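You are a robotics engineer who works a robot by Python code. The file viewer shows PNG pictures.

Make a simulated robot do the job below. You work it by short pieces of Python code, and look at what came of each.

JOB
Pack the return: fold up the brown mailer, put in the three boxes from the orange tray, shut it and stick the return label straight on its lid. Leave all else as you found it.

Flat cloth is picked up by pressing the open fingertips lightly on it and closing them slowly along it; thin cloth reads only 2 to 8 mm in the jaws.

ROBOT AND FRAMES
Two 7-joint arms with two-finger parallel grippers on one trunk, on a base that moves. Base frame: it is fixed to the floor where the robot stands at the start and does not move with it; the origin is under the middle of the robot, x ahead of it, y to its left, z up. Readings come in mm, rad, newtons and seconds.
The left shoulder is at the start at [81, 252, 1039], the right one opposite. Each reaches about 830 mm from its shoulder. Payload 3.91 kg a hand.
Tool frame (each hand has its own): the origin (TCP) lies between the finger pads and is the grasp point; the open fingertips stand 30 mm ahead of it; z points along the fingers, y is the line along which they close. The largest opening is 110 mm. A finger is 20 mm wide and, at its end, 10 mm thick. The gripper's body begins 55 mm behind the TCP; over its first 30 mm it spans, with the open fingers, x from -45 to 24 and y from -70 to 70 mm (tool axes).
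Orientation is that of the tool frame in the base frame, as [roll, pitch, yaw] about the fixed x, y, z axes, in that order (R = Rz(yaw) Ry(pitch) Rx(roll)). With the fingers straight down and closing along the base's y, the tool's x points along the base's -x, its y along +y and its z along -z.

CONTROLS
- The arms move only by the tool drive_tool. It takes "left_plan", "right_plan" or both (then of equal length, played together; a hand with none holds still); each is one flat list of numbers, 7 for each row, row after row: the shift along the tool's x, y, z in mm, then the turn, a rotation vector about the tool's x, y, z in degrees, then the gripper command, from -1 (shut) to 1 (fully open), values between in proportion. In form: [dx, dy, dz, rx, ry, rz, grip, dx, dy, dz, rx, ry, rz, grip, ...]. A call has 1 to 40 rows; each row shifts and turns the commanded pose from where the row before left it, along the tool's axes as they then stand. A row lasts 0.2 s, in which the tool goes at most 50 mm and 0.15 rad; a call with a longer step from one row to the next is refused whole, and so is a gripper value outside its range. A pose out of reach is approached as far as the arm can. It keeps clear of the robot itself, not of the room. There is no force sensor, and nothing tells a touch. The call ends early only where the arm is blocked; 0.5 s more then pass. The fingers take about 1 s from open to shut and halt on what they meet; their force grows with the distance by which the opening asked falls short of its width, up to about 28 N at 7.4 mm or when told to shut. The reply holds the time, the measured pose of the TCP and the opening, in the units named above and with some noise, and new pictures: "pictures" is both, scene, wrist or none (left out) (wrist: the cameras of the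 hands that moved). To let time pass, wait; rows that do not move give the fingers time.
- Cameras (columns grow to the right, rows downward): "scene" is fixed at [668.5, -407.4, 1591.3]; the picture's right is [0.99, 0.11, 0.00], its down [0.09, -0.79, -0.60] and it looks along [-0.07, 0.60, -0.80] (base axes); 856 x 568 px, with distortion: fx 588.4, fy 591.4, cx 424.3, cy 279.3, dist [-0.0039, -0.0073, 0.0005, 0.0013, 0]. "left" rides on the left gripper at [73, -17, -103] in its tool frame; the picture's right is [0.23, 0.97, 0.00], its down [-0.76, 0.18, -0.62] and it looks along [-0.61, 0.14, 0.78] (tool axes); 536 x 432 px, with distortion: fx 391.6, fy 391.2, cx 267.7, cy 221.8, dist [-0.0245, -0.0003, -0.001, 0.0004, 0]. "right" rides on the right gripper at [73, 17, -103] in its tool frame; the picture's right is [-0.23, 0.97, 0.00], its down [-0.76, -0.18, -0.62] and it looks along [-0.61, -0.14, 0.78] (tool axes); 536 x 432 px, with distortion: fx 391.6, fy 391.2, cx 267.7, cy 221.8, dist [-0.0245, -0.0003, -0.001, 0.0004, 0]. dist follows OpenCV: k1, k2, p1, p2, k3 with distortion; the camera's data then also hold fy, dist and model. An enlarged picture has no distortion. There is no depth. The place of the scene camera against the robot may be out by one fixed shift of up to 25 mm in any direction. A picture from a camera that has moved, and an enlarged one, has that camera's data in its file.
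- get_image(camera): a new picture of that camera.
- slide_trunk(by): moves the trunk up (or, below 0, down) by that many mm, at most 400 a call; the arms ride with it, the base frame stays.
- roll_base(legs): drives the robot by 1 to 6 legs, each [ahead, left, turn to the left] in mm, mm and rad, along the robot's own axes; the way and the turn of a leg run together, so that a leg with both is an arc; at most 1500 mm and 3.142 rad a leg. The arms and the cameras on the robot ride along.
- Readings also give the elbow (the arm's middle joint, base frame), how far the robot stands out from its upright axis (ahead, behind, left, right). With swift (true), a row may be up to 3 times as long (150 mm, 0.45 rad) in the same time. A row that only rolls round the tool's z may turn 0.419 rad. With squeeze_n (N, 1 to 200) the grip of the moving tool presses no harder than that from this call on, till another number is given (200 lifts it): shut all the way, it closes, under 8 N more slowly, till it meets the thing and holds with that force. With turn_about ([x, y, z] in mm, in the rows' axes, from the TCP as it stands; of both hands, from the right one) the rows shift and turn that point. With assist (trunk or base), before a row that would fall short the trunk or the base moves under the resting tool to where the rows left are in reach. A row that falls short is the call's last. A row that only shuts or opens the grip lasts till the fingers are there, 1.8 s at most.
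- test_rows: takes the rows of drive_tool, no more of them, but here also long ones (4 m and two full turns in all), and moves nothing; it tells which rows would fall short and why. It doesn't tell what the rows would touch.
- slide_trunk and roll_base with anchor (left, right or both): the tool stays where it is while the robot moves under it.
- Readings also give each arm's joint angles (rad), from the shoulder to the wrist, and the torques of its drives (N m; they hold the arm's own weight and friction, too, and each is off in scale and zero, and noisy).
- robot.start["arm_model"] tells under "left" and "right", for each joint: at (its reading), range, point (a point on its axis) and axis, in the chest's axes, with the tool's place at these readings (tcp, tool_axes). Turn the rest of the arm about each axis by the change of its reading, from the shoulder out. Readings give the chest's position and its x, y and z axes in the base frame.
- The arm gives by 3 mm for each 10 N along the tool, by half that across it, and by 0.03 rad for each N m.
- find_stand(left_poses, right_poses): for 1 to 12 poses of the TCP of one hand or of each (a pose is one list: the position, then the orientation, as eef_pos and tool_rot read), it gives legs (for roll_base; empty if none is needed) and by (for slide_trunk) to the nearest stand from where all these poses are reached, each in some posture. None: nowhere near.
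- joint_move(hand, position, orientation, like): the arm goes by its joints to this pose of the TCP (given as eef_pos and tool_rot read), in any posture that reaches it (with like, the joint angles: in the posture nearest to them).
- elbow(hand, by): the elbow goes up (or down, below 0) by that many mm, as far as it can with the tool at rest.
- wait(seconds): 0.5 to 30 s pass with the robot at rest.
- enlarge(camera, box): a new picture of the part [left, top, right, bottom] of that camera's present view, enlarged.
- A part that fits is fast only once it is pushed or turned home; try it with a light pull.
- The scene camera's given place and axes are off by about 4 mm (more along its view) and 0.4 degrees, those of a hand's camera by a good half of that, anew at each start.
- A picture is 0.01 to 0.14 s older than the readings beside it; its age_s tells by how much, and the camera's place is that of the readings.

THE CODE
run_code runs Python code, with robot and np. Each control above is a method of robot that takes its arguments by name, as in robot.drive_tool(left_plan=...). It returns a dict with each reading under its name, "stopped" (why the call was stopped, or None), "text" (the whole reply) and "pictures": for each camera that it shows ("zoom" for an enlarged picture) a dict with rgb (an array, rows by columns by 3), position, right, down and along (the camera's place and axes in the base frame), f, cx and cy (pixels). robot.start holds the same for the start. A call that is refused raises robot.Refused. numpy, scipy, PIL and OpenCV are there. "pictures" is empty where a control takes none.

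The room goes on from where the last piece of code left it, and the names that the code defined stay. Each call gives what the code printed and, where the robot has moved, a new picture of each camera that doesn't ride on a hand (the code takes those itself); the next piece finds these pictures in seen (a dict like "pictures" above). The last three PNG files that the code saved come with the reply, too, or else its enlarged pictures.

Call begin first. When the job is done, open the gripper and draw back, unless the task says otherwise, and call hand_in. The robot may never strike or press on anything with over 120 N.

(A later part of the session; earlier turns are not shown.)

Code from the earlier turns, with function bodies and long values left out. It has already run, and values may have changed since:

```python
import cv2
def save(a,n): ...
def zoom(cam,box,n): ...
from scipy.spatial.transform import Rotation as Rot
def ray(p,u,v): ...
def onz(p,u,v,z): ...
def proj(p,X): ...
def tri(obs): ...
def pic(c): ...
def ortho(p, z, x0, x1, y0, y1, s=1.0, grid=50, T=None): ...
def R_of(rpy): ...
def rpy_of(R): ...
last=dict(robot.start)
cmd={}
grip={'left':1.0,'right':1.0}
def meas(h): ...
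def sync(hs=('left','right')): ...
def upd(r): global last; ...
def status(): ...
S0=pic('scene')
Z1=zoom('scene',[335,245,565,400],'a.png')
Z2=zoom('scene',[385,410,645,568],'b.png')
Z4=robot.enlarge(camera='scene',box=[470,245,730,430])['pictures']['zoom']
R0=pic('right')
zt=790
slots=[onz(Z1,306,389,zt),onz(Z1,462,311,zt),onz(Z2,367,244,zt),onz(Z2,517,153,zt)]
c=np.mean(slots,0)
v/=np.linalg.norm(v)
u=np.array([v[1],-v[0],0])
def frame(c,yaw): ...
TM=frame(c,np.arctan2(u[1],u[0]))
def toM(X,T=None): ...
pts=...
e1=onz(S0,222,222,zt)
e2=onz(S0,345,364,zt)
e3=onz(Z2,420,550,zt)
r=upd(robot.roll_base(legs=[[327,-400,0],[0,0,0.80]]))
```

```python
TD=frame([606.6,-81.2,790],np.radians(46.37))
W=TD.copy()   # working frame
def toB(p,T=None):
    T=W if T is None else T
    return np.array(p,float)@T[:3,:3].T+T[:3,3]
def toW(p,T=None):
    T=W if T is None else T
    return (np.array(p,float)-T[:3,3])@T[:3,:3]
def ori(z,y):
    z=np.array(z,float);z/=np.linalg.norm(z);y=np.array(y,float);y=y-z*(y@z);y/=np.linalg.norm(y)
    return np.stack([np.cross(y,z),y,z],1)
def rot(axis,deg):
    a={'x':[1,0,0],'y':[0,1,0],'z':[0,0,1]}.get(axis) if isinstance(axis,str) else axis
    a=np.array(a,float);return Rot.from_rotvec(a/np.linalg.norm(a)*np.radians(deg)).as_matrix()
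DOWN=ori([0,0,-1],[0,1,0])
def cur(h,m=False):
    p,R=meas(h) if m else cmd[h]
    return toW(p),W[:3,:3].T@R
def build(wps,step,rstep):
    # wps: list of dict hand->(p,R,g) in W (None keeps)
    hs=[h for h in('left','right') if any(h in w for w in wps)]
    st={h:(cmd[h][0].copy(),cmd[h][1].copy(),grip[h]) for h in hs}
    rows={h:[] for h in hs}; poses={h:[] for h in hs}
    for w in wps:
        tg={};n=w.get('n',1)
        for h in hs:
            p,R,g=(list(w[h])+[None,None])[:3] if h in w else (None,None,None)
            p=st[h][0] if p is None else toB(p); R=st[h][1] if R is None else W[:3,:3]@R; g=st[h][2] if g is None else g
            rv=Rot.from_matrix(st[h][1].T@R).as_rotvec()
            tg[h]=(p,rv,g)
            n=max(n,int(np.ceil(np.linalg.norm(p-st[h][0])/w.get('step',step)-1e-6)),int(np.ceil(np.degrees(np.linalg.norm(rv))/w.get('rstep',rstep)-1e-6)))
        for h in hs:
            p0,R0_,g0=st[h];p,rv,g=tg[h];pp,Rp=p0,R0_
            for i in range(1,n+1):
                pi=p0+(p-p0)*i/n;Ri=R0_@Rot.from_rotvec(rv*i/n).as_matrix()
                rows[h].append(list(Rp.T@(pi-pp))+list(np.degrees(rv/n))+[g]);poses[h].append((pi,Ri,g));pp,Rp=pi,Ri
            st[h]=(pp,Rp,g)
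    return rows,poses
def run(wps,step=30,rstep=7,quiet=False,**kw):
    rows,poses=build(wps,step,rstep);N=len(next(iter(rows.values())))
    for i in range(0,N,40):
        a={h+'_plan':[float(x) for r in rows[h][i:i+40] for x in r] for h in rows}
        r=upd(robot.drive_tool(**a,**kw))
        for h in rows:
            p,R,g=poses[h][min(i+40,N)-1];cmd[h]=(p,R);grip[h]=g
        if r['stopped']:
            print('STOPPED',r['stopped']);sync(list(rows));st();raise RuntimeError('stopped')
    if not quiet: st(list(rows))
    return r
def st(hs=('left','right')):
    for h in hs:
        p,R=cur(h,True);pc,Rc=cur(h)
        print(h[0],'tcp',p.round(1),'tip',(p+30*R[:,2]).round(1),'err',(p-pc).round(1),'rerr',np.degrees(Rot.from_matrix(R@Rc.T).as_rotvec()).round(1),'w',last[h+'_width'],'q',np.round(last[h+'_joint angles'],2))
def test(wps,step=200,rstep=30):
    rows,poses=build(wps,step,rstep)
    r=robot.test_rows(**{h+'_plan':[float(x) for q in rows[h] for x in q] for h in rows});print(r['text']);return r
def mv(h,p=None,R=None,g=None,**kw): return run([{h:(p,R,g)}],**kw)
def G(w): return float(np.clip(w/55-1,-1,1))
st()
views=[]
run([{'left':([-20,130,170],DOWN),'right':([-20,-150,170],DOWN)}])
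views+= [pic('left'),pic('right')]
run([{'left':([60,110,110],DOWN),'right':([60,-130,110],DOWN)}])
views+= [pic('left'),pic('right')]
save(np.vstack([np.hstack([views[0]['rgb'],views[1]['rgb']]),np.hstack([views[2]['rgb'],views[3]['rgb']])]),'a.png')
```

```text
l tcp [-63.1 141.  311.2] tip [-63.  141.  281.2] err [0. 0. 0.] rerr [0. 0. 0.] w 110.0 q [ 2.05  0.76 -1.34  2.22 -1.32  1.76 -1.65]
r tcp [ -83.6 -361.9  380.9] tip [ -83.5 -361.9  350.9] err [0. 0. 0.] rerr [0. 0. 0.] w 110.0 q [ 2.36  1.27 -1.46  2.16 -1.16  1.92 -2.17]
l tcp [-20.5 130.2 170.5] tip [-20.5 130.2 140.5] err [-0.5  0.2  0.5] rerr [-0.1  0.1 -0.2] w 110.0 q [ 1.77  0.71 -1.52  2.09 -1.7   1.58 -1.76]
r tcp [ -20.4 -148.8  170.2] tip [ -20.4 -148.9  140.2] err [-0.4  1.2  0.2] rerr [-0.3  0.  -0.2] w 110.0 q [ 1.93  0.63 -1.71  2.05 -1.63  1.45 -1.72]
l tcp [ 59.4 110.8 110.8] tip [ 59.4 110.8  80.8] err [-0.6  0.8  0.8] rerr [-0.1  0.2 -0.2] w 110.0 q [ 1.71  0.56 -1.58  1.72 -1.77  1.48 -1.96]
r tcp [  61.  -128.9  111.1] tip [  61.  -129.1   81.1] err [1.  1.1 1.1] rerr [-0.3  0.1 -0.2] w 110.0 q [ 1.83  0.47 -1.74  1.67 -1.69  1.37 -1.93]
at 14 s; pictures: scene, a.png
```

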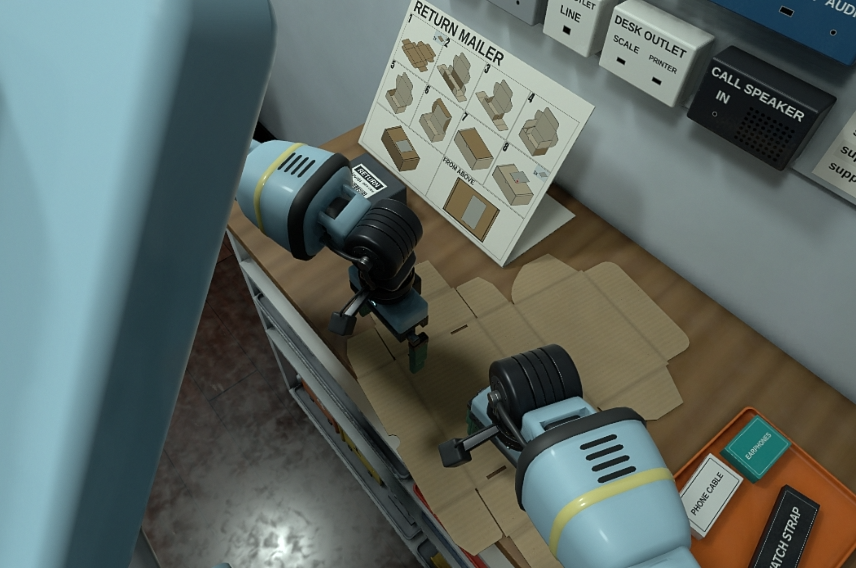

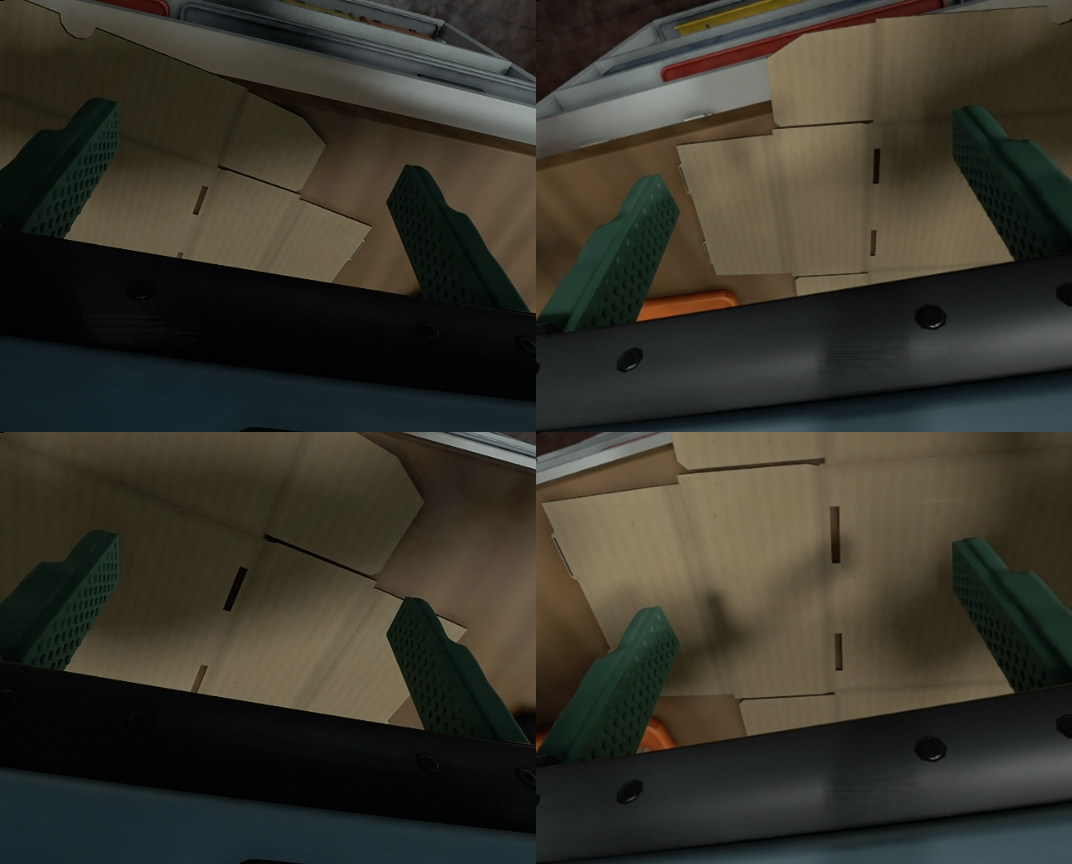

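```python
def blob(p,u,v,r=18):
    g=p['rgb'].astype(float)[...,1];u=int(u);v=int(v)
    a=g[v-r:v+r+1,u-r:u+r+1];bg=np.median(a);m=(a<bg*0.82).astype(np.uint8)
    n,lab,stt,cen=cv2.connectedComponentsWithStats(m)
    k=1+np.argmin([np.hypot(*(cen[i]-r))+(100 if stt[i,4]<15 else 0) for i in range(1,n)])
    return cen[k][0]+u-r,cen[k][1]+v-r
oLF=[(views[0],*blob(views[0],200,200,20)),(views[2],*blob(views[2],235,157,28))]
oRF=[(views[1],*blob(views[1],341,165,22)),(views[3],*blob(views[3],299,102,34))]
oRB=[(views[1],*blob(views[1],337,243,18)),(views[3],*blob(views[3],302,220,24))]
for o,s in((oLF,slots[0]),(oRF,slots[2]),(oRB,slots[3])):
    print([np.round(x[1:],1) for x in o]);X,e=tri(o);print(toW(X),e,toW(s), [toW(onz(*x,790)).round(1) for x in o])
# views from other directions
run([{'left':([170,130,130],rot('z',-75)@DOWN),'right':([170,-170,130],rot('z',0)@DOWN)}])
views+=[pic('left')]
run([{'left':([60,250,160],DOWN),'right':([110,-140,130],rot('z',75)@DOWN)}])
views+=[pic('right')]
save(np.hstack([views[4]['rgb'],views[5]['rgb']]),'a.png')
```

```text
[array([200.1, 199.3]), array([235.1, 156.1])]
[100.075  99.461  11.677] [0.3, 0.3] [96.352 94.686  0.   ] [array([108.9,  99.2,   0. ]), array([106.4,  99.5,   0. ])]
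[array([340.2, 165.4]), array([298.6, 114.3])]
[  81.11  -113.367   -4.103] [1.5, 1.5] [  59.571 -121.212    0.   ] [array([  77.7, -112.3,    0. ]), array([  80.1, -114.7,    0. ])]
[array([336.7, 242.4]), array([302.2, 219.6])]
[ 142.379 -125.236   18.   ] [0.5, 0.5] [ 136.277 -134.231    0.   ] [array([ 159.5, -125.3,    0. ]), array([ 156.1, -126.2,    0. ])]
l tcp [129.5 124.1 124.8] tip [129.4 124.   94.8] err [-40.5  -5.9  -5.2] rerr [-0.2  0.2 26.7] w 110.0 q [ 1.86  0.48 -1.71  1.42 -1.61  1.39 -3.01]
r tcp [ 140.9 -157.9  124.7] tip [ 140.9 -158.    94.7] err [-29.1  12.1  -5.3] rerr [-0.2  0.  -0.2] w 110.0 q [ 1.86  0.42 -1.71  1.34 -1.61  1.39 -2.22]
l tcp [  6.1 171.  148.8] tip [  6.2 170.9 118.8] err [-53.9 -79.  -11.2] rerr [-0.2 -0.1 13.2] w 110.0 q [ 1.91  0.8  -1.73  2.03 -1.67  1.41 -1.66]
r tcp [  94.5 -136.2  124. ] tip [  94.7 -136.3   94. ] err [-15.5   3.8  -6. ] rerr [ -0.1  -0.4 -19.9] w 110.0 q [ 1.9   0.44 -1.78  1.54 -1.6   1.35 -3.  ]
at 19 s; pictures: scene, a.png
```

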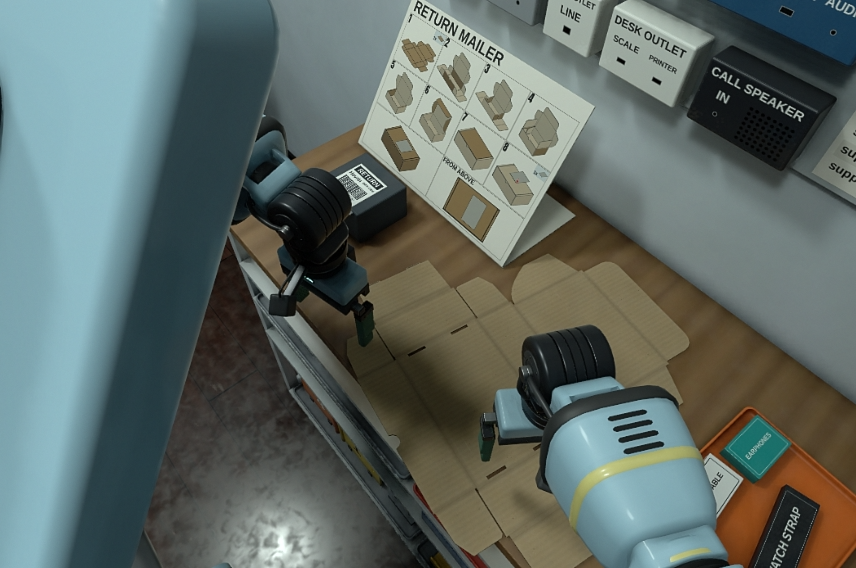

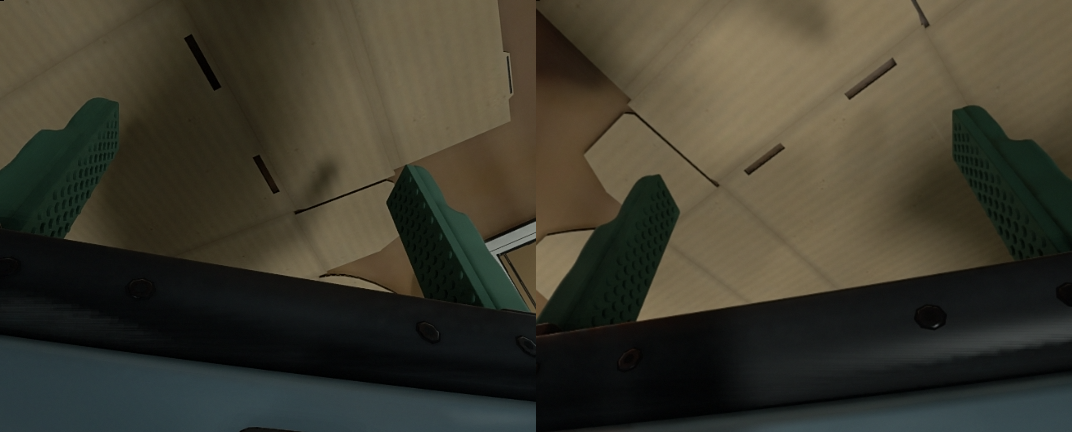

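```python
print(last['text']); print([k for k in last])
sync()
r=test([{'right':([110,-140,130],rot('z',75)@DOWN)}],30,7); print({k:v for k,v in r.items() if k!='text'})
r=test([{'right':([110,-140,130],DOWN)}],30,7)
oLF.append((views[4],*blob(views[4],203,62,34)))
oRF.append((views[5],*blob(views[5],335,78,34)))
oRB.append((views[5],*blob(views[5],229,159,26)))
oLB=[(views[4],*blob(views[4],266,174,26))]
oRF[1]=(views[3],299.3,102.5)
for o,s in((oLF,slots[0]),(oRF,slots[2]),(oRB,slots[3])):
    print([np.round(x[1:],1) for x in o]);X,e=tri(o);print(toW(X),e,toW(s), [toW(onz(*x,800)).round(1) for x in o])
```

```text
time: 18.7
left_eef_pos: [487.1, 41.2, 938.8]
left_tool_rot: [-3.138, 0.002, -2.102]
left_width: 110.0
left_joint angles: [1.906, 0.798, -1.733, 2.026, -1.672, 1.414, -1.662]
left_joint torques: [14.69, -0.58, 8.23, 0.14, -0.05, 0.06, -0.08]
left_elbow: [201.2, 142.2, 1181.2]
right_eef_pos: [770.4, -106.8, 914.0]
right_tool_rot: [-3.135, 0.001, -1.37]
right_width: 110.0
right_joint angles: [1.904, 0.44, -1.784, 1.545, -1.599, 1.346, -3.004]
right_joint torques: [32.28, 0.22, 8.25, -1.37, 0.11, 0.26, -0.03]
right_elbow: [840.6, -398.5, 1175.3]
right hand out of reach, approached as far as the arm can: row 9 (row 9: joint 7 at its end (1 is at the shoulder); short by 5.0 mm and 0.105 rad)
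left joints allow a turn about the tool's z of: [1.222, -4.712]
right joints allow a turn about the tool's z of: [5.934, 0.0]
trunk travel left (down, up): [-449.0, 66.0]
robot x, y, heading: [324.2, -402.6, 0.802]
stands out: [586.0, 280.0, 537.0, 439.0]
chest position: [346.5, -379.9, 1196.9]
chest axes: [[0.6525, 0.669, -0.3559], [-0.7159, 0.6982, 0.0], [0.2485, 0.2548, 0.9345]]
['stopped', 'text', 'time', 'left_eef_pos', 'left_tool_rot', 'left_width', 'left_joint angles', 'left_joint torques', 'left_elbow', 'right_eef_pos', 'right_tool_rot', 'right_width', 'right_joint angles', 'right_joint torques', 'right_elbow', 'right hand out of reach, approached as far as the arm can', "left joints allow a turn about the tool's z of", "right joints allow a turn about the tool's z of", 'trunk travel left (down, up)', 'robot x, y, heading', 'stands out', 'chest position', 'chest axes', 'pictures']
right hand would fall short: row 1, 2, 3 (row 1: joint 7 at its end (1 is at the shoulder); short by 6.0 mm and 0.122 rad; another posture of the arm reaches the last pose; with assist the robot looks for a place from which the rows are in reach)
{'stopped': None, 'right hand would fall short': 'row 1, 2, 3 (row 1: joint 7 at its end (1 is at the shoulder); short by 6.0 mm and 0.122 rad; another posture of the arm reaches the last pose; with assist the robot looks for a place from which the rows are in reach)', 'pictures': {}}
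every row is in reach
[array([200.1, 199.3]), array([235.1, 156.1]), array([202.1,  61.8])]
[100.909  99.758  10.015] [0.5, 0.5, 0.7] [96.352 94.686  0.   ] [array([101.5,  99.7,  10. ]), array([100.8,  99.2,  10. ]), array([100.6, 100.4,  10. ])]
[array([340.2, 165.4]), array([299.3, 102.5]), array([334.8,  78.3])]
[  67.406 -112.835   16.603] [0.6, 0.7, 0.9] [  59.571 -121.212    0.   ] [array([  71.5, -113. ,   10. ]), array([  69.3, -112.9,   10. ]), array([  69. , -109.9,   10. ])]
[array([336.7, 242.4]), array([302.2, 219.6]), array([227.8, 159. ])]
[ 144.067 -124.959   16.634] [0.6, 0.9, 1.0] [ 136.277 -134.231    0.   ] [array([ 150.3, -125.5,   10. ]), array([ 148.2, -125.4,   10. ]), array([ 148.3, -122.3,   10. ])]
at 19 s; pictures: scene
```

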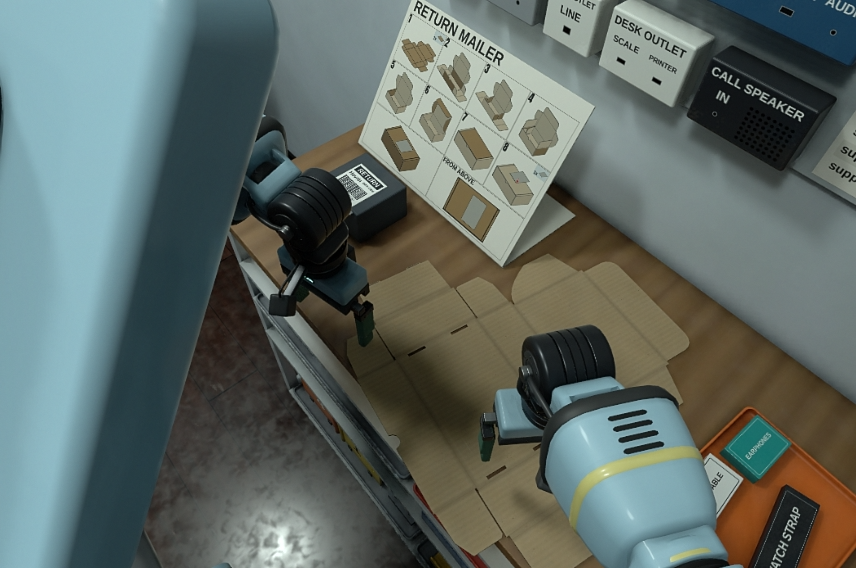

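```python
def run(wps,step=30,rstep=7,quiet=False,check=True,**kw):
    rows,poses=build(wps,step,rstep);N=len(next(iter(rows.values())))
    for i in range(0,N,40):
        a={h+'_plan':[float(x) for r in rows[h][i:i+40] for x in r] for h in rows}
        if check:
            t=robot.test_rows(**a)
            if 'every row is in reach' not in t['text']:
                raise RuntimeError('chunk %d: '%i+t['text'])
        r=upd(robot.drive_tool(**a,**kw))
        for h in rows:
            p,R,g=poses[h][min(i+40,N)-1];cmd[h]=(p,R);grip[h]=g
        odd=[k for k in r if k not in robot.start and 'joints allow' not in k]
        if odd: print({k:r[k] for k in odd})
        if r['stopped'] or any('out of reach' in k for k in odd):
            print('STOPPED',r['stopped']);st();sync(list(rows));raise RuntimeError('stopped')
    if not quiet: st(list(rows))
    return r
run([{'right':([40,-260,150],DOWN,-1),'left':([110,30,130],DOWN,-1)}])
mv('left',[110,30,58])
def probe(h,d,n,thr=1.2):
    d=np.array(d,float);u=d/np.linalg.norm(d);e0=None
    for i in range(n):
        p,R=cur(h);mv(h,p+d,quiet=True,check=False);pm,_=cur(h,True);e=(p+d-pm)@u
        if e0 is None:e0=e
        print(i,(p+d).round(1),pm.round(1),round(e,1),np.round(last[h+'_joint torques'],1))
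        if e-e0>thr: break
probe('left',[0,0,-1.5],16,1.5)
```

```text
l tcp [109.3  28.6 128.7] tip [109.   28.8  98.7] err [-0.7 -1.4 -1.3] rerr [ 0.2  0.7 -0. ] w 0.1 q [ 1.84  0.26 -1.69  1.36 -1.62  1.42 -2.02]
r tcp [  41.7 -260.2  150.9] tip [  41.7 -260.1  120.9] err [ 1.7 -0.2  0.9] rerr [0.1 0.  0. ] w 0.0 q [ 1.96  0.85 -1.79  1.88 -1.62  1.37 -2.12]
l tcp [110.   31.4  55.6] tip [109.7  31.5  25.6] err [ 0.   1.4 -2.4] rerr [ 0.2  0.6 -0. ] w 0.1 q [ 1.73  0.23 -1.74  1.27 -1.7   1.31 -2.06]
0 [110.   30.   56.5] [110.1  29.5  53.7] -2.8 [18.  -1.1  7.4  0.2 -0.   0.  -0. ]
1 [110.  30.  55.] [111.2  29.5  53.4] -1.6 [18.4 -1.   7.6  0.1 -0.1 -0.  -0. ]
2 [110.   30.   53.5] [109.6  30.1  51.7] -1.8 [18.  -0.6  7.4  0.4 -0.  -0.1 -0.1]
3 [110.  30.  52.] [110.5  29.9  52.2] 0.2 [18.1 -1.   7.1 -0.3 -0.1  0.  -0. ]
at 24 s; pictures: scene
```

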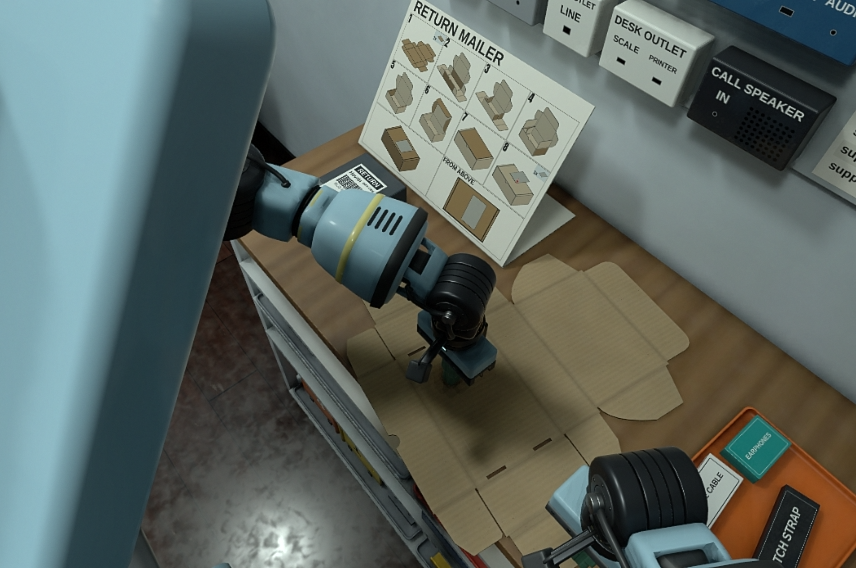

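```python
r=robot.get_image(camera='left');print(r['text'])
for i in range(3):
    r=robot.wait(seconds=0.5);print(r['left_eef_pos'],r['left_tool_rot'],r['left_joint torques'])
def probe(h,d,n,thr=1.5):
    d=np.array(d,float);u=d/np.linalg.norm(d);t0=None
    for i in range(n):
        p,R=cur(h);mv(h,p+d,quiet=True,check=False);pm,_=cur(h,True);e=(p+d-pm)@u
        t=np.array(last[h+'_joint torques'])
        if t0 is None:t0=t
        print(i,(p+d).round(1),pm.round(1),round(e,1),np.round(t-t0,1))
        if np.abs(t-t0).max()>thr: break
probe('left',[0,0,-1.5],14,2.5)
```

```text
taken
[661.3, 19.3, 842.2] [3.139, -0.012, -2.33] [18.41, -1.5, 7.4, 0.51, -0.01, 0.06, -0.02]
[661.3, 19.3, 842.3] [3.141, -0.01, -2.333] [18.78, -0.76, 7.55, 0.43, -0.03, 0.06, -0.05]
[661.3, 19.3, 842.3] [3.141, -0.01, -2.333] [18.29, -0.73, 7.74, 0.57, -0.03, 0.09, -0.03]
0 [110.   30.   50.5] [110.4  30.   49.3] -1.2 [0. 0. 0. 0. 0. 0. 0.]
1 [110.  30.  49.] [110.7  30.1  47.2] -1.8 [-0.1 -0.1  0.3  0.8  0.  -0.   0.1]
2 [110.   30.   47.5] [110.1  30.   45. ] -2.5 [-0.1 -0.3  0.6  0.5 -0.   0.   0.1]
3 [110.  30.  46.] [110.9  29.2  46.6] 0.6 [-0.2 -0.6  0.3  0.6  0.  -0.   0. ]
4 [110.   30.   44.5] [109.8  29.6  43. ] -1.5 [ 0.3 -0.1  0.5  0.4  0.   0.  -0. ]
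5 [110.  30.  43.] [109.9  29.6  42.6] -0.4 [-1.5 -0.9 -0.6  0.2 -0.1 -0.2  0.1]
6 [110.   30.   41.5] [109.9  29.6  42.5] 1.0 [-2.8 -0.7 -1.3  0.  -0.2 -0.4  0.1]
at 29 s; pictures: scene
```

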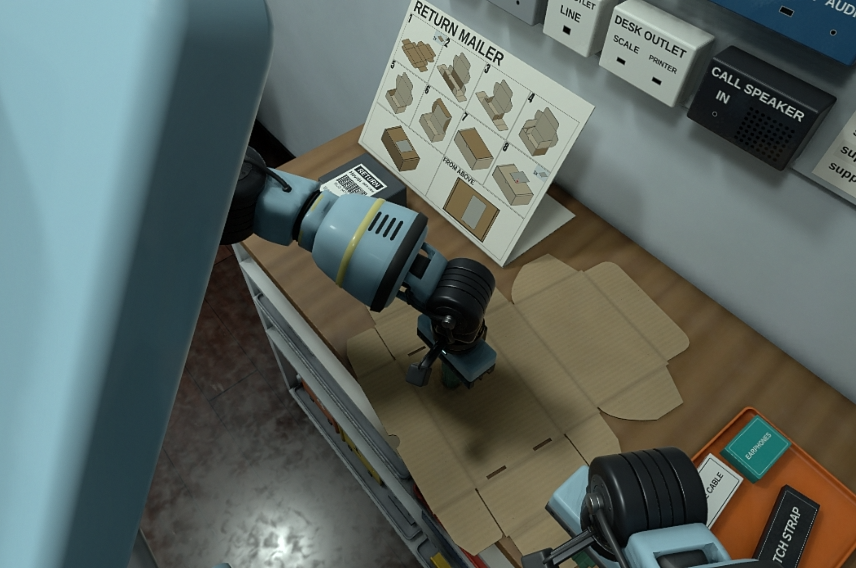

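```python
def recal(hs=('left','right'),n=5):
    P={h:[] for h in hs};Q={h:[] for h in hs}
    for i in range(n):
        run([{h:(None,None,None) for h in hs}],quiet=True,check=False)
        for h in hs: p,R=meas(h);P[h].append(p);Q[h].append(R)
    for h in hs:
        p=np.mean(P[h],0);R=Rot.from_matrix(np.array(Q[h])).mean().as_matrix()
        print(h,'recal',(p-cmd[h][0]).round(1),np.degrees(Rot.from_matrix(R@cmd[h][1].T).as_rotvec()).round(2),'sd',np.std(P[h],0).round(1));cmd[h]=(p,R)
mv('left',[110,30,130])
recal()
cal=[('left',views[0]),('right',views[1]),('left',views[2]),('right',views[3]),('left',views[4]),('right',views[5])]
run([{'left':([130,60,110],rot('z',90)@DOWN,1),'right':([40,-330,150],DOWN,1)}],rstep=8)
cal.append(('left',pic('left')))
run([{'left':([160,100,110],rot('z',165)@DOWN,1)}],rstep=8)
cal.append(('left',pic('left')))
run([{'left':([60,270,160],rot('z',90)@DOWN,1)},{'right':([110,-70,110],rot('z',-90)@DOWN,1)}],rstep=8)
cal.append(('right',pic('right')))
run([{'right':([130,-120,110],rot('z',-170)@DOWN,1)}],rstep=8)
cal.append(('right',pic('right')))
save(np.vstack([np.hstack([cal[6][1]['rgb'],cal[7][1]['rgb']]),np.hstack([cal[8][1]['rgb'],cal[9][1]['rgb']])]),'a.png')
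```

```text
l tcp [110.4  30.7 129.6] tip [110.2  30.7  99.6] err [ 0.4  0.7 -0.4] rerr [-0.   0.3  0.2] w 0.1 q [ 1.85  0.27 -1.71  1.37 -1.61  1.4  -2.02]
left recal [ 0.   1.  -0.5] [-0.14  0.26  0.19] sd [0. 0. 0.]
right recal [-0.9  2.9  0.4] [0.18 0.19 0.02] sd [0.  0.  0.1]
l tcp [130.5  58.8 110. ] tip [130.6  58.7  80. ] err [ 0.5 -1.2  0. ] rerr [-0.1 -0.1  0. ] w 109.9 q [ 1.8   0.31 -1.68  1.31 -1.66  1.4  -0.54]
r tcp [  40.6 -332.8  152.1] tip [  40.5 -332.8  122.1] err [ 0.6 -2.8  2.1] rerr [-0.   0.3  0.1] w 110.0 q [ 1.97  1.01 -1.8   1.86 -1.61  1.38 -2.3 ]
l tcp [159.9  98.1 108.8] tip [159.8  98.   78.8] err [-0.1 -1.9 -1.2] rerr [-0.2  0.1  0. ] w 109.9 q [ 1.79  0.35 -1.65  1.21 -1.65  1.4   0.63]
l tcp [ 60.3 268.2 159.4] tip [ 60.3 268.3 129.4] err [ 0.3 -1.8 -0.6] rerr [ 0.3  0.  -0.3] w 109.9 q [ 1.9   0.95 -1.68  1.83 -1.63  1.44 -0.68]
r tcp [108.8 -72.7 109.8] tip [108.5 -72.8  79.8] err [-1.2 -2.7 -0.2] rerr [-0.2  0.7  0. ] w 110.0 q [ 1.85  0.24 -1.76  1.34 -1.59  1.35 -0.48]
r tcp [ 129.9 -122.6  109.8] tip [ 129.9 -122.7   79.8] err [-0.1 -2.6 -0.2] rerr [-0.1 -0.  -0.1] w 110.0 q [ 1.86  0.34 -1.76  1.33 -1.59  1.34  0.82]
at 44 s; pictures: scene, a.png
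```

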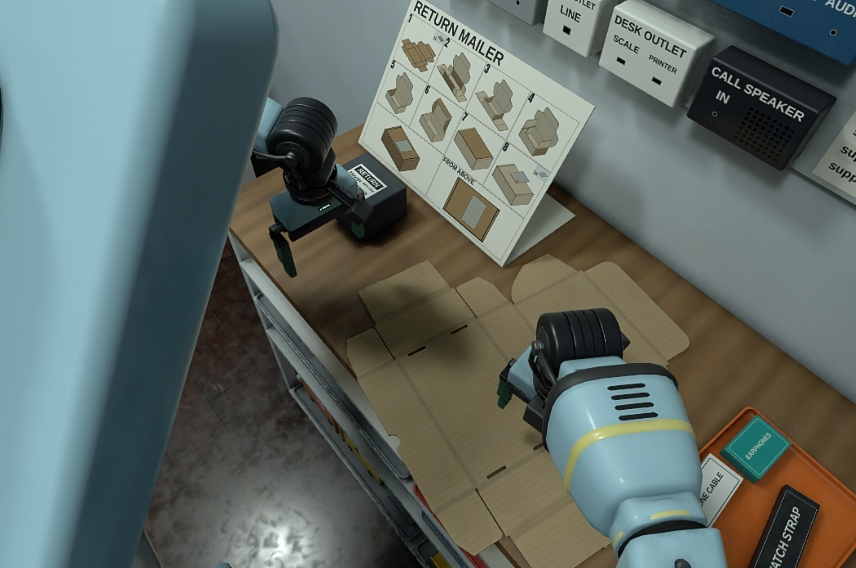

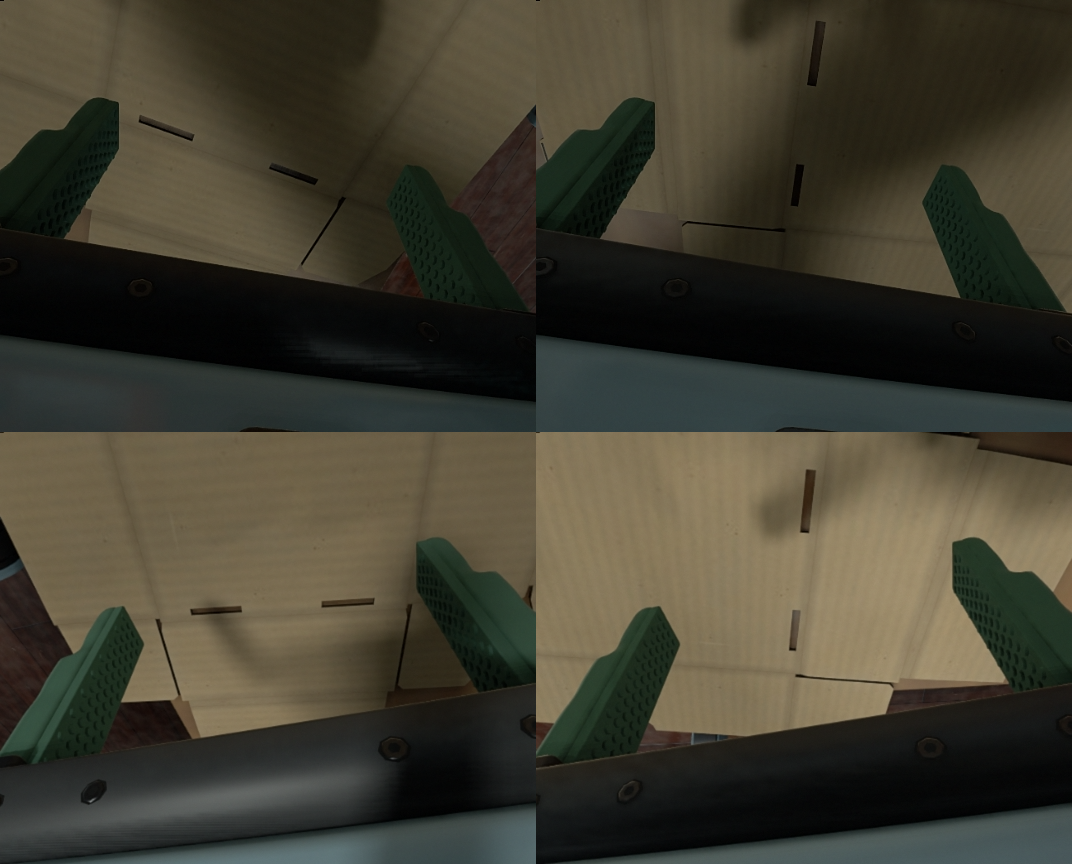

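```python
from scipy.optimize import least_squares
def recal(hs=('left','right'),n=6):
    E={h:[] for h in hs};Q={h:[] for h in hs}
    for i in range(n):
        run([{h:(cur(h)[0]+[0,0,2*(-1)**i],None,None) for h in hs}],quiet=True,check=False)
        for h in hs: p,R=meas(h);E[h].append(p-cmd[h][0]);Q[h].append(Rot.from_matrix(R@cmd[h][1].T).as_rotvec())
    for h in hs:
        e=np.mean(E[h],0);q=np.mean(Q[h],0)
        print(h,'recal',e.round(1),np.degrees(q).round(2),'sd',np.std(E[h],0).round(1));cmd[h]=(cmd[h][0]+e,Rot.from_rotvec(q).as_matrix()@cmd[h][1])
recal()
# slot ids: 0 LF,1 LB,2 RF,3 RB
obs=[(0,0,200.1,199.3),(2,0,235.1,156.6),(4,0,202.1,61.8),(4,1,266,174),(1,2,340.2,165.4),(1,3,336.7,242.4),(3,2,299.3,102.5),(3,3,302.2,219.6),(5,2,334.8,78.3),(5,3,228.3,159),
(6,1,166,128),(6,0,293,174),(7,1,280.5,53.5),(7,0,261.5,185),(8,2,216,177.8),(8,3,348,170.3),(9,3,271.7,69),(9,2,258.5,198)]
sobs=[(Z1,0,305.7,389.3),(Z1,1,462,310.7),(Z2,2,367.3,244.5),(Z2,3,517.3,153)]
sym=[(Z1,(89,174),Z1,(348,55),Z2,(803,430))]
def corr(p,x):
    q=dict(p);M=np.array([p['right'],p['down'],p['along']]).T
    q['position']=np.array(p['position'])+M@x[:3]
    M2=M@Rot.from_rotvec(np.radians(x[3:6])).as_matrix()
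    q['right'],q['down'],q['along']=M2.T;return q
ZB=802.6
def res(x):
    cl,cr,cs=x[:6],x[6:12],x[12:18];T=frame([x[18],x[19],ZB],np.radians(x[20]));a,b=x[21:23]
    P=toB(np.array([[-a,b,0],[a,b,0],[-a,-b,0],[a,-b,0]]),T);r=[]
    for i,k,u,v in obs:
        h,p=cal[i];r+=list((proj(corr(p,cl if h=='left' else cr),P[k])[0]-[u,v])/0.8)
    for p,k,u,v in sobs: r+=list((proj(corr(p,cs),P[k])[0]-[u,v])/0.8)
    r+=list(cl[:3]/2)+list(cl[3:]/.25)+list(cr[:3]/2)+list(cr[3:]/.25)+list(cs[:3]/15)+list(cs[3:]/.4)
    return np.array(r)
x0=np.r_[np.zeros(18),701,-5,36.7,39,109]
s=least_squares(res,x0);x=s.x;print(x.round(2));print(res(x).round(1))
CC={'left':x[:6],'right':x[6:12],'scene':x[12:18]}
TM=frame([x[18],x[19],ZB],np.radians(x[20]))
def pic(c): return corr(robot.get_image(camera=c)['pictures'][c],CC[c])
def zoom(cam,box,n=None):
    p=corr(robot.enlarge(camera=cam,box=[int(b) for b in box])['pictures']['zoom'],CC[cam])
    if n: save(p['rgb'],n)
    return p
for k,(p,l) in pts.items():
    print(k,[tuple(toM(onz(corr(p,CC['scene']),*q,ZB))[:2].round(1).tolist()) for q in l])
Sc=corr(S0,CC['scene'])
print([toW(onz(Sc,*q,801)).round(1) for q in [(222,222),(345,364)]],toW(onz(corr(Z2,CC['scene']),420,550,801)),toW(TM[:3,3]))
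```

```text
left recal [ 0.5 -1.5 -0.5] [ 0.17  0.23 -0.32] sd [0.5 0.7 0.5]
right recal [ 1.8 -2.5 -0.6] [-0.   -0.11  0.18] sd [0.4 0.9 0.3]
[  0.87   0.43  -1.28  -0.09   0.13  -0.22  -0.36  -2.12   1.2    0.15   0.01   0.17  -1.45 -15.05   2.41  -0.1   -0.03  -0.66 699.73  -0.77  37.37  39.
 108.48]
[ 0.   0.5  1.5  1.7 -0.6  0.3 -0.9 -0.3  0.4  0.1  0.7  0.1 -0.2  2.6  0.2  2.1  0.1 -1.  -0.2 -1.1 -0.1 -0.8  1.4 -0.5 -0.8 -0.3 -0.3 -0.4 -1.4 -1.8 -1.9
 -2.2  1.3  0.6  1.   0.  -0.2  0.5  0.  -0.1 -0.6 -0.1  0.7 -0.4  0.4  0.2 -0.6 -0.4  0.5 -0.9 -0.2 -1.1  0.6  0.6  0.   0.7 -0.1 -1.   0.2 -0.2 -0.1 -1.7]
Z1 [(-67.8, 254.4), (68.5, 255.2), (-51.2, 258.4), (-24.6, 258.1), (26.4, 258.2), (52.3, 258.3), (-71.0, 184.0), (-74.5, 183.0), (71.1, 183.6), (75.1, 183.2), (-75.3, 112.8), (75.4, 112.8), (-140.3, 112.6), (-135.1, 156.9), (-123.2, 181.5), (-80.3, 181.1), (80.2, 181.0), (123.3, 181.1), (136.4, 156.9), (139.2, 112.8), (142.6, 104.5), (150.9, 123.8), (205.1, 162.9), (257.8, 162.6), (-54.1, 110.4), (-23.4, 110.5), (-23.7, 106.7), (-54.3, 106.7)]
Z2 [(-75.0, -112.9), (75.1, -112.7), (-141.3, -112.7), (-136.3, -156.9), (-122.9, -180.8), (-80.4, -181.5), (-75.0, -183.4), (-71.6, -184.5), (74.2, -183.3), (70.4, -184.0), (67.1, -254.8), (50.4, -257.9), (25.8, -257.8), (80.6, -181.4), (122.5, -181.4), (136.5, -155.7), (139.8, -113.5), (142.7, -104.8), (-140.8, 11.0), (-140.5, -11.7), (-131.5, -4.2)]
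Z4 [(143.0, 104.9), (257.5, 162.8), (278.5, 105.0), (285.1, 104.4), (285.7, 99.2), (333.1, 98.0), (346.3, 79.6), (344.2, -85.1), (324.6, -99.5), (284.8, -99.6), (282.9, -105.0), (277.4, -105.0), (256.1, -162.7), (204.0, -162.8), (143.0, -104.6)]
[array([ -5.3, 536.6,  11. ]), array([  2.4, 154.1,  11. ])] [   2.757 -209.817   11.   ] [122.477 -11.916  12.6  ]
at 47 s; pictures: scene
```

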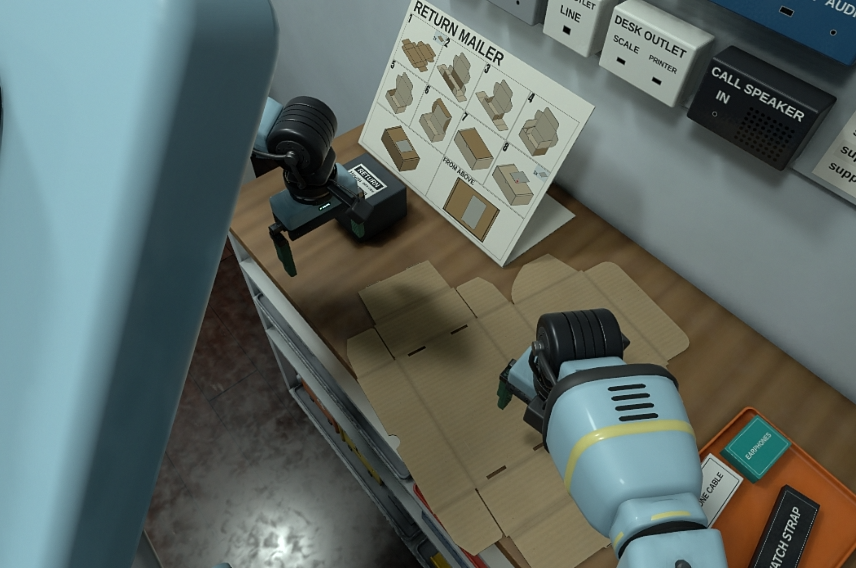

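```python
ZT=801.2
TD=frame(toB([2.5,0,0])*[1,1,0]+[0,0,ZT],np.radians(46.6)); TM[2,3]=ZT
W=TD.copy()
run([{'right':([40,-330,150],rot('z',-20)@DOWN,1)}],rstep=8)
camW=toW(Sc['position']);print(camW)
p=np.array([90,40,190.]);d=p-camW;d/=np.linalg.norm(d)
hz=np.array([d[0],d[1],0]);hz/=np.linalg.norm(hz)
ydir=np.cross([0,0,1],hz)
Rt=ori(-np.array([0,0,1.])*np.cos(.5)-hz*np.sin(.5),ydir)
mv('left',p,Rt,G(40),rstep=8)
def toolframe(h):
    p,R=meas(h);T=np.eye(4);T[:3,:3]=R;T[:3,3]=p;return T
T=toolframe('left');uv=proj(Sc,toB([0,0,-45],T))[0]
z=zoom('scene',[uv[0]-90,uv[1]-70,uv[0]+90,uv[1]+70],'a.png')
P=np.eye(4);P[:3,:3]=np.array([[0,0,-1],[0,1,0],[1,0,0]]).T
print(T[:3,0]@toB(d,frame([0,0,0],np.radians(46.6))))
save(ortho(z,10,-45,130,-85,85,5,10,T@P),'b.png')
```

```text
r tcp [  41.1 -329.7  151.6] tip [  40.9 -329.7  121.6] err [1.1 0.3 1.6] rerr [0.1 0.3 0.2] w 110.0 q [ 1.97  1.   -1.77  1.85 -1.59  1.4  -1.96]
[-189.403 -257.869  797.255]
l tcp [ 91.1  39.  192.1] tip [ 81.2  28.4 165.8] err [ 1.1 -1.   2.1] rerr [-0.3  0.1  0.1] w 40.1 q [ 1.81  0.4  -1.47  1.3  -1.2   1.52 -1.42]
-0.8898678578079519
at 53 s; pictures: scene, a.png, b.png
```

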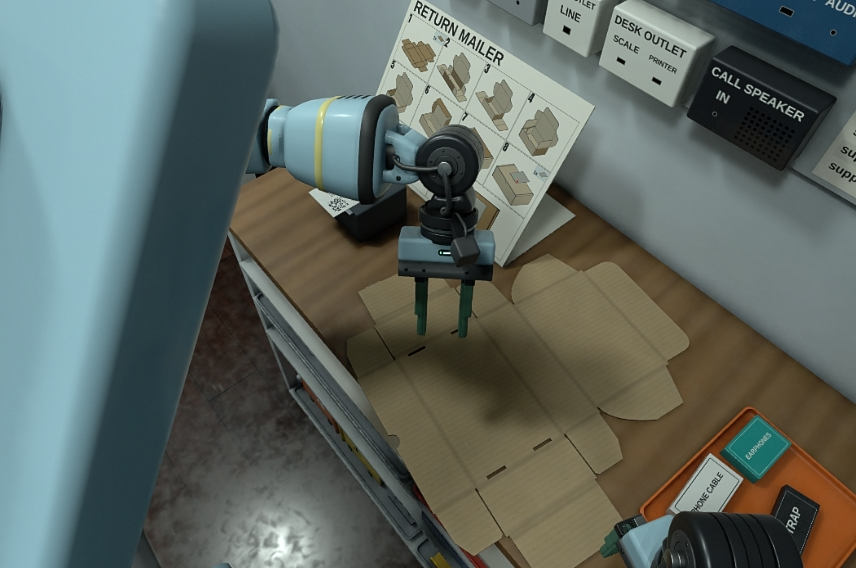

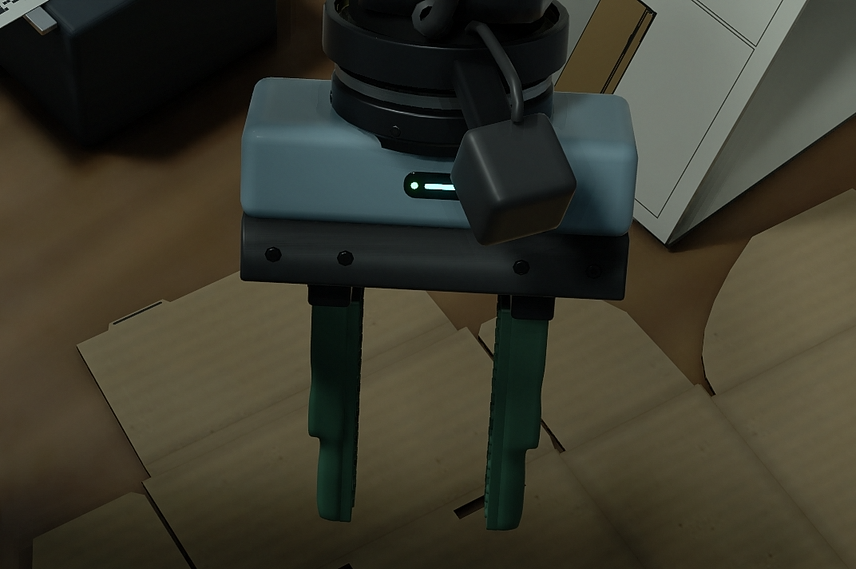

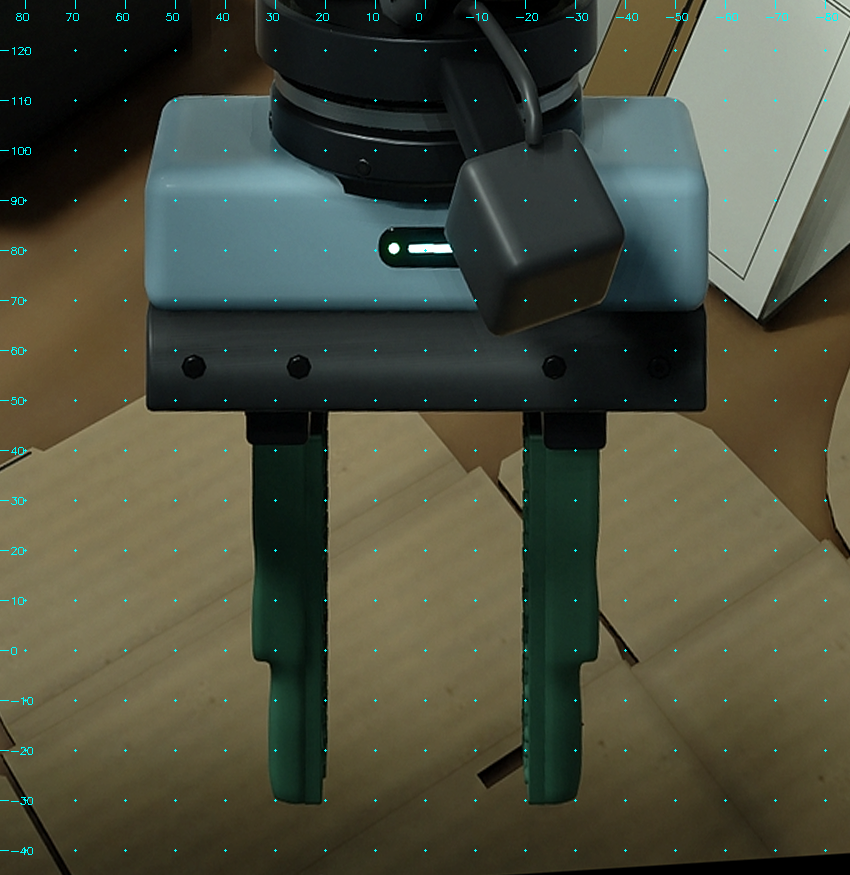

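```python
src=r'''
TH=1.5
def Hm(p,axis,deg):
    T=np.eye(4);R=rot(axis,deg);T[:3,:3]=R;p=np.array(p,float);T[:3,3]=p-R@p;return T
PAN={}
def addp(n,par,hp,ax,poly): PAN[n]=(par,np.array([hp[0],hp[1],TH/2]),np.array(ax,float),np.array([[x,y,TH/2] for x,y in poly],float))
addp('base',None,(0,0),(0,1,0),[(-74,-115),(74,-115),(74,115),(-74,115)])
addp('F','base',(-74,0),(0,1,0),[(-74,-112.7),(-140.6,-112.7),(-140.6,-11),(-131,0),(-140.6,11),(-140.6,112.7),(-74,112.7)])
addp('B','base',(74,0),(0,-1,0),[(74,-112.7),(142,-112.7),(142,112.7),(74,112.7)])
addp('lid','B',(142,0),(0,-1,0),[(142,-104.7),(284.5,-104.7),(284.5,104.7),(142,104.7)])
addp('T','lid',(284.5,0),(0,-1,0),[(284.5,-99.4),(326,-99.4),(340,-94),(345.5,-80),(345.5,80),(340,94),(326,99.4),(284.5,99.4)])
for s,k in((1,'L'),(-1,'R')):
    addp('eF'+k,'F',(0,s*112),(s,0,0),[(-76,s*112),(-76,s*176),(-80.4,s*181.2),(-123,s*181.2),(-135.7,s*157),(-139.5,s*112)])
    addp('eB'+k,'B',(0,s*112),(s,0,0),[(76,s*112),(76,s*176),(80.4,s*181.2),(123,s*181.2),(136.4,s*157),(139.5,s*112)])
    addp('S'+k,'base',(0,s*115),(s,0,0),[(-74.7,s*115),(-74.7,s*183.3),(74.7,s*183.3),(74.7,s*115)])
    addp('t'+k,'S'+k,(0,s*183.3),(s,0,0),[(-71,s*183.3),(-71,s*189.8),(71,s*189.8),(71,s*183.3)])
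    addp('I'+k,'t'+k,(0,s*189.8),(s,0,0),[(-71,s*189.8),(-67.8,s*254.8),(-52,s*254.8),(-51,s*258.2),(-26,s*258.2),(-25,s*254.8),(25,s*254.8),(26,s*258.2),(51,s*258.2),(52,s*254.8),(67.8,s*254.8),(71,s*189.8)])
    addp('D'+k,'lid',(0,s*104),(s,0,0),[(143,s*104),(151,s*123.5),(173,s*146),(204.5,s*162.7),(257,s*162.7),(278,s*104)])
A={k:0. for k in PAN}
def ptf(n,A):
    par,hp,ax,_=PAN[n]
    return np.eye(4) if par is None else ptf(par,A)@Hm(hp,ax,A[n])
def ppoly(n,A): return toB(PAN[n][3],ptf(n,A))
def ppt(n,A,x,y,z=TH/2): return toB([x,y,z],ptf(n,A))
def overlay(p,A_=None,T=None,names=None,gain=1.5,col=(0,255,255),sc=1):
    A_=A if A_ is None else A_;T=TM if T is None else T
    im=np.clip(p['rgb']*float(gain),0,255).astype(np.uint8)
    if sc!=1: im=cv2.resize(im,None,fx=sc,fy=sc,interpolation=cv2.INTER_CUBIC)
    for n in (PAN if names is None else names):
        P=toB(ppoly(n,A_),T)
        for a,b in zip(P,np.roll(P,-1,0)):
            Q=np.linspace(a,b,max(2,int(np.linalg.norm(a-b)/4)));dq=Q-p['position']
            Q=Q[(dq@p['along'])>0.45*np.linalg.norm(dq,axis=1)]
            if len(Q):
                for u,v in (proj(p,Q)+.5)*sc-.5:
                    if 0<=u<im.shape[1]-1 and 0<=v<im.shape[0]-1: im[int(round(v)),int(round(u))]=col
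    return im
from matplotlib.path import Path as _P
'''
src=src.replace("from matplotlib.path import Path as _P\n","")
src+=r'''
PG={}
for n,(par,hp,ax,poly) in PAN.items():
    c=poly[:,:2].astype(np.float32);lo=c.min(0);hi=c.max(0)
    g=[(x,y,TH/2) for x in np.arange(lo[0],hi[0],4) for y in np.arange(lo[1],hi[1],4) if cv2.pointPolygonTest(c,(float(x),float(y)),False)>=0]
    for a,b in zip(poly,np.roll(poly,-1,0)): g+=list(np.linspace(a,b,max(2,int(np.linalg.norm(a-b)/2))))
    PG[n]=np.array(g)
def hboxes(h,w):
    s=-1 if h=='left' else 1;w=w/2
    return {'tip+':([-10,w,2],[10,w+10.5,30]),'tip-':([-10,-w-10.5,2],[10,-w,30]),'fin+':([-11,w,-55],[11,w+15,2]),'fin-':([-11,-w-15,-55],[11,-w,2]),
     'body':([-25,-56,-102],[25,56,-55]),'mot':([-46,-28,-105],[-25,28,-55]),'neck':([-36,-36,-150],[36,36,-102]),'cam':([30,17*s-21,-128],[98,17*s+21,-92]),'wrist':([-50,-50,-240],[50,50,-145])}
def sdb(P,lo,hi):
    lo=np.array(lo,float);hi=np.array(hi,float);q=np.abs(P-(lo+hi)/2)-(hi-lo)/2
    return np.linalg.norm(np.maximum(q,0),axis=1)+np.minimum(q.max(1),0)
def corners(lo,hi): return np.array([[x,y,z] for x in(lo[0],hi[0]) for y in(lo[1],hi[1]) for z in(lo[2],hi[2])],float)
def clr(h,p,R,w,A_=None,lim=8):
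    # p,R in mailer frame
    A_=A if A_ is None else A_;out={}
    hb=hboxes(h,w)
    for n in PAN:
        P=(toB(PG[n],ptf(n,A_))-p)@R
        d,b=min((sdb(P,*bx).min(),b) for b,bx in hb.items())
        if d<lim: out[n]=(b,round(float(d),1))
    d,b=min(((corners(*bx)@R.T+p)[:,2].min(),b) for b,bx in hb.items())
    if d<lim: out['desk']=(b,round(float(d),1))
    return out
def surf(lo,hi,d=8):
    ax=[np.linspace(a,b,max(2,int((b-a)/d)+1)) for a,b in zip(lo,hi)]
    P=np.stack(np.meshgrid(*ax),-1).reshape(-1,3);return P[np.abs(sdb(P,lo,hi))<1e-6]
def hh(l,r):
    (pl,Rl,wl),(pr,Rr_,wr)=l,r;best=(1e9,)
    for a,bx in hboxes('left',wl).items():
        P=(surf(*bx)@Rl.T+pl-pr)@Rr_
        for b,by in hboxes('right',wr).items(): best=min(best,(round(float(sdb(P,*by).min()),1),a,b))
    return best
def tcp(tip,R): return np.array(tip,float)-30*R[:,2]
def push(n,A_,x,y,R,w=0,side=-1,gap=0):
    # TCP so that the fingertips touch panel n at its flat coords (x,y); side -1: outer (under) face, +1 inner face
    T=ptf(n,A_);nn=side*T[:3,2];c=toB([x,y,TH/2+side*TH/2],T)
    C=np.array([[a,b*(w/2+9.5),0] for a in(-9.5,9.5) for b in(-1,1)])@R.T
    return tcp(c+nn*(gap-(C@nn).min()),R)
def sz(box,n='a.png',A_=None,names=None):
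    p=zoom('scene',box);save(overlay(p,A_,names=names),n);return p
def look(A_=None,n='b.png',hs=('left','right'),names=None,sc=1):
    ps=[pic(h) for h in hs];save(np.hstack([overlay(p,A_,names=names,sc=sc) for p in ps]),n);return ps
'''
open('model.py','w').write(src);exec(src)
W=TM.copy()
RL=rot('z',175)@DOWN
def fwd(pitch,yaw=0): # fingers toward +x (turned by yaw), pitched down, camera up
    return rot('z',yaw)@ori([np.cos(np.radians(pitch)),0,-np.sin(np.radians(pitch))],[0,-1,0])
pl=tcp([25,50,TH],RL)
for th in (0,30,60,90,120,140):
    a=dict(A,F=th);R=fwd(20+th/140*25,15);p=push('F',a,-126,-70,R)
    print(th,p.round(0),clr('right',p,R,0,a),clr('left',pl,RL,50,a),hh((pl,RL,50),(p,R,0)))
run([{'left':(pl+[0,0,60],rot('z',90)@DOWN,G(50)),'right':([-120,-230,170],rot('z',-100)@DOWN,-1)},{'left':(pl+[0,0,20],RL),'right':([-160,-180,150],rot('z',-165)@DOWN,-1)}],rstep=8)
R=fwd(20,15);p=push('F',A,-126,-70,R,gap=10)
test([{'right':(p+[-40,0,60],R)},{'right':(p+[-40,0,0],R)},{'right':(p,R)}]);
```

```text
0 [-153.  -77.    1.] {'F': ('tip+', -5.1), 'desk': ('mot', -23.1)} {'base': ('tip+', 0.8), 'desk': ('tip+', 1.5)} (155.7, 'fin+', 'tip-')
30 [-151.  -77.   30.] {'F': ('tip+', 0.7), 'desk': ('tip+', 7.9)} {'base': ('tip+', 0.8), 'desk': ('tip+', 1.5)} (144.1, 'body', 'tip-')
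60 [-134.  -77.   56.] {'F': ('tip+', 1.4)} {'base': ('tip+', 0.8), 'desk': ('tip+', 1.5)} (122.3, 'body', 'tip-')
90 [-106.  -76.   70.] {'F': ('tip+', 1.4)} {'base': ('tip+', 0.8), 'desk': ('tip+', 1.5)} (96.2, 'body', 'tip-')
120 [-74. -76.  68.] {'F': ('tip+', 0.8)} {'base': ('tip+', 0.8), 'desk': ('tip+', 1.5)} (76.3, 'body', 'tip-')
140 [-57. -75.  58.] {'F': ('tip+', 0.9)} {'base': ('tip+', 0.8), 'desk': ('tip+', 1.5)} (74.4, 'body', 'tip-')
l tcp [25.4 48.4 53.7] tip [25.3 48.3 23.7] err [ 0.4 -1.6  2.2] rerr [-0.3  0.1  0.4] w 50.0 q [ 1.75  0.15 -1.74  1.04 -1.62  1.31  0.68]
r tcp [-159.7 -179.8  153. ] tip [-160.  -179.7  123. ] err [0.3 0.2 3. ] rerr [ 0.2  0.5 -0.2] w 0.0 q [ 1.96  0.71 -1.75  2.22 -1.65  1.42  1.4 ]
right hand would fall short: row 3, 4, 5 (row 3: joint 3, 5 at its end (1 is at the shoulder); short by 8.0 mm and 0.07 rad; another posture of the arm reaches the last pose; with assist the robot looks for a place from which the rows are in reach)
at 58 s; pictures: scene
```

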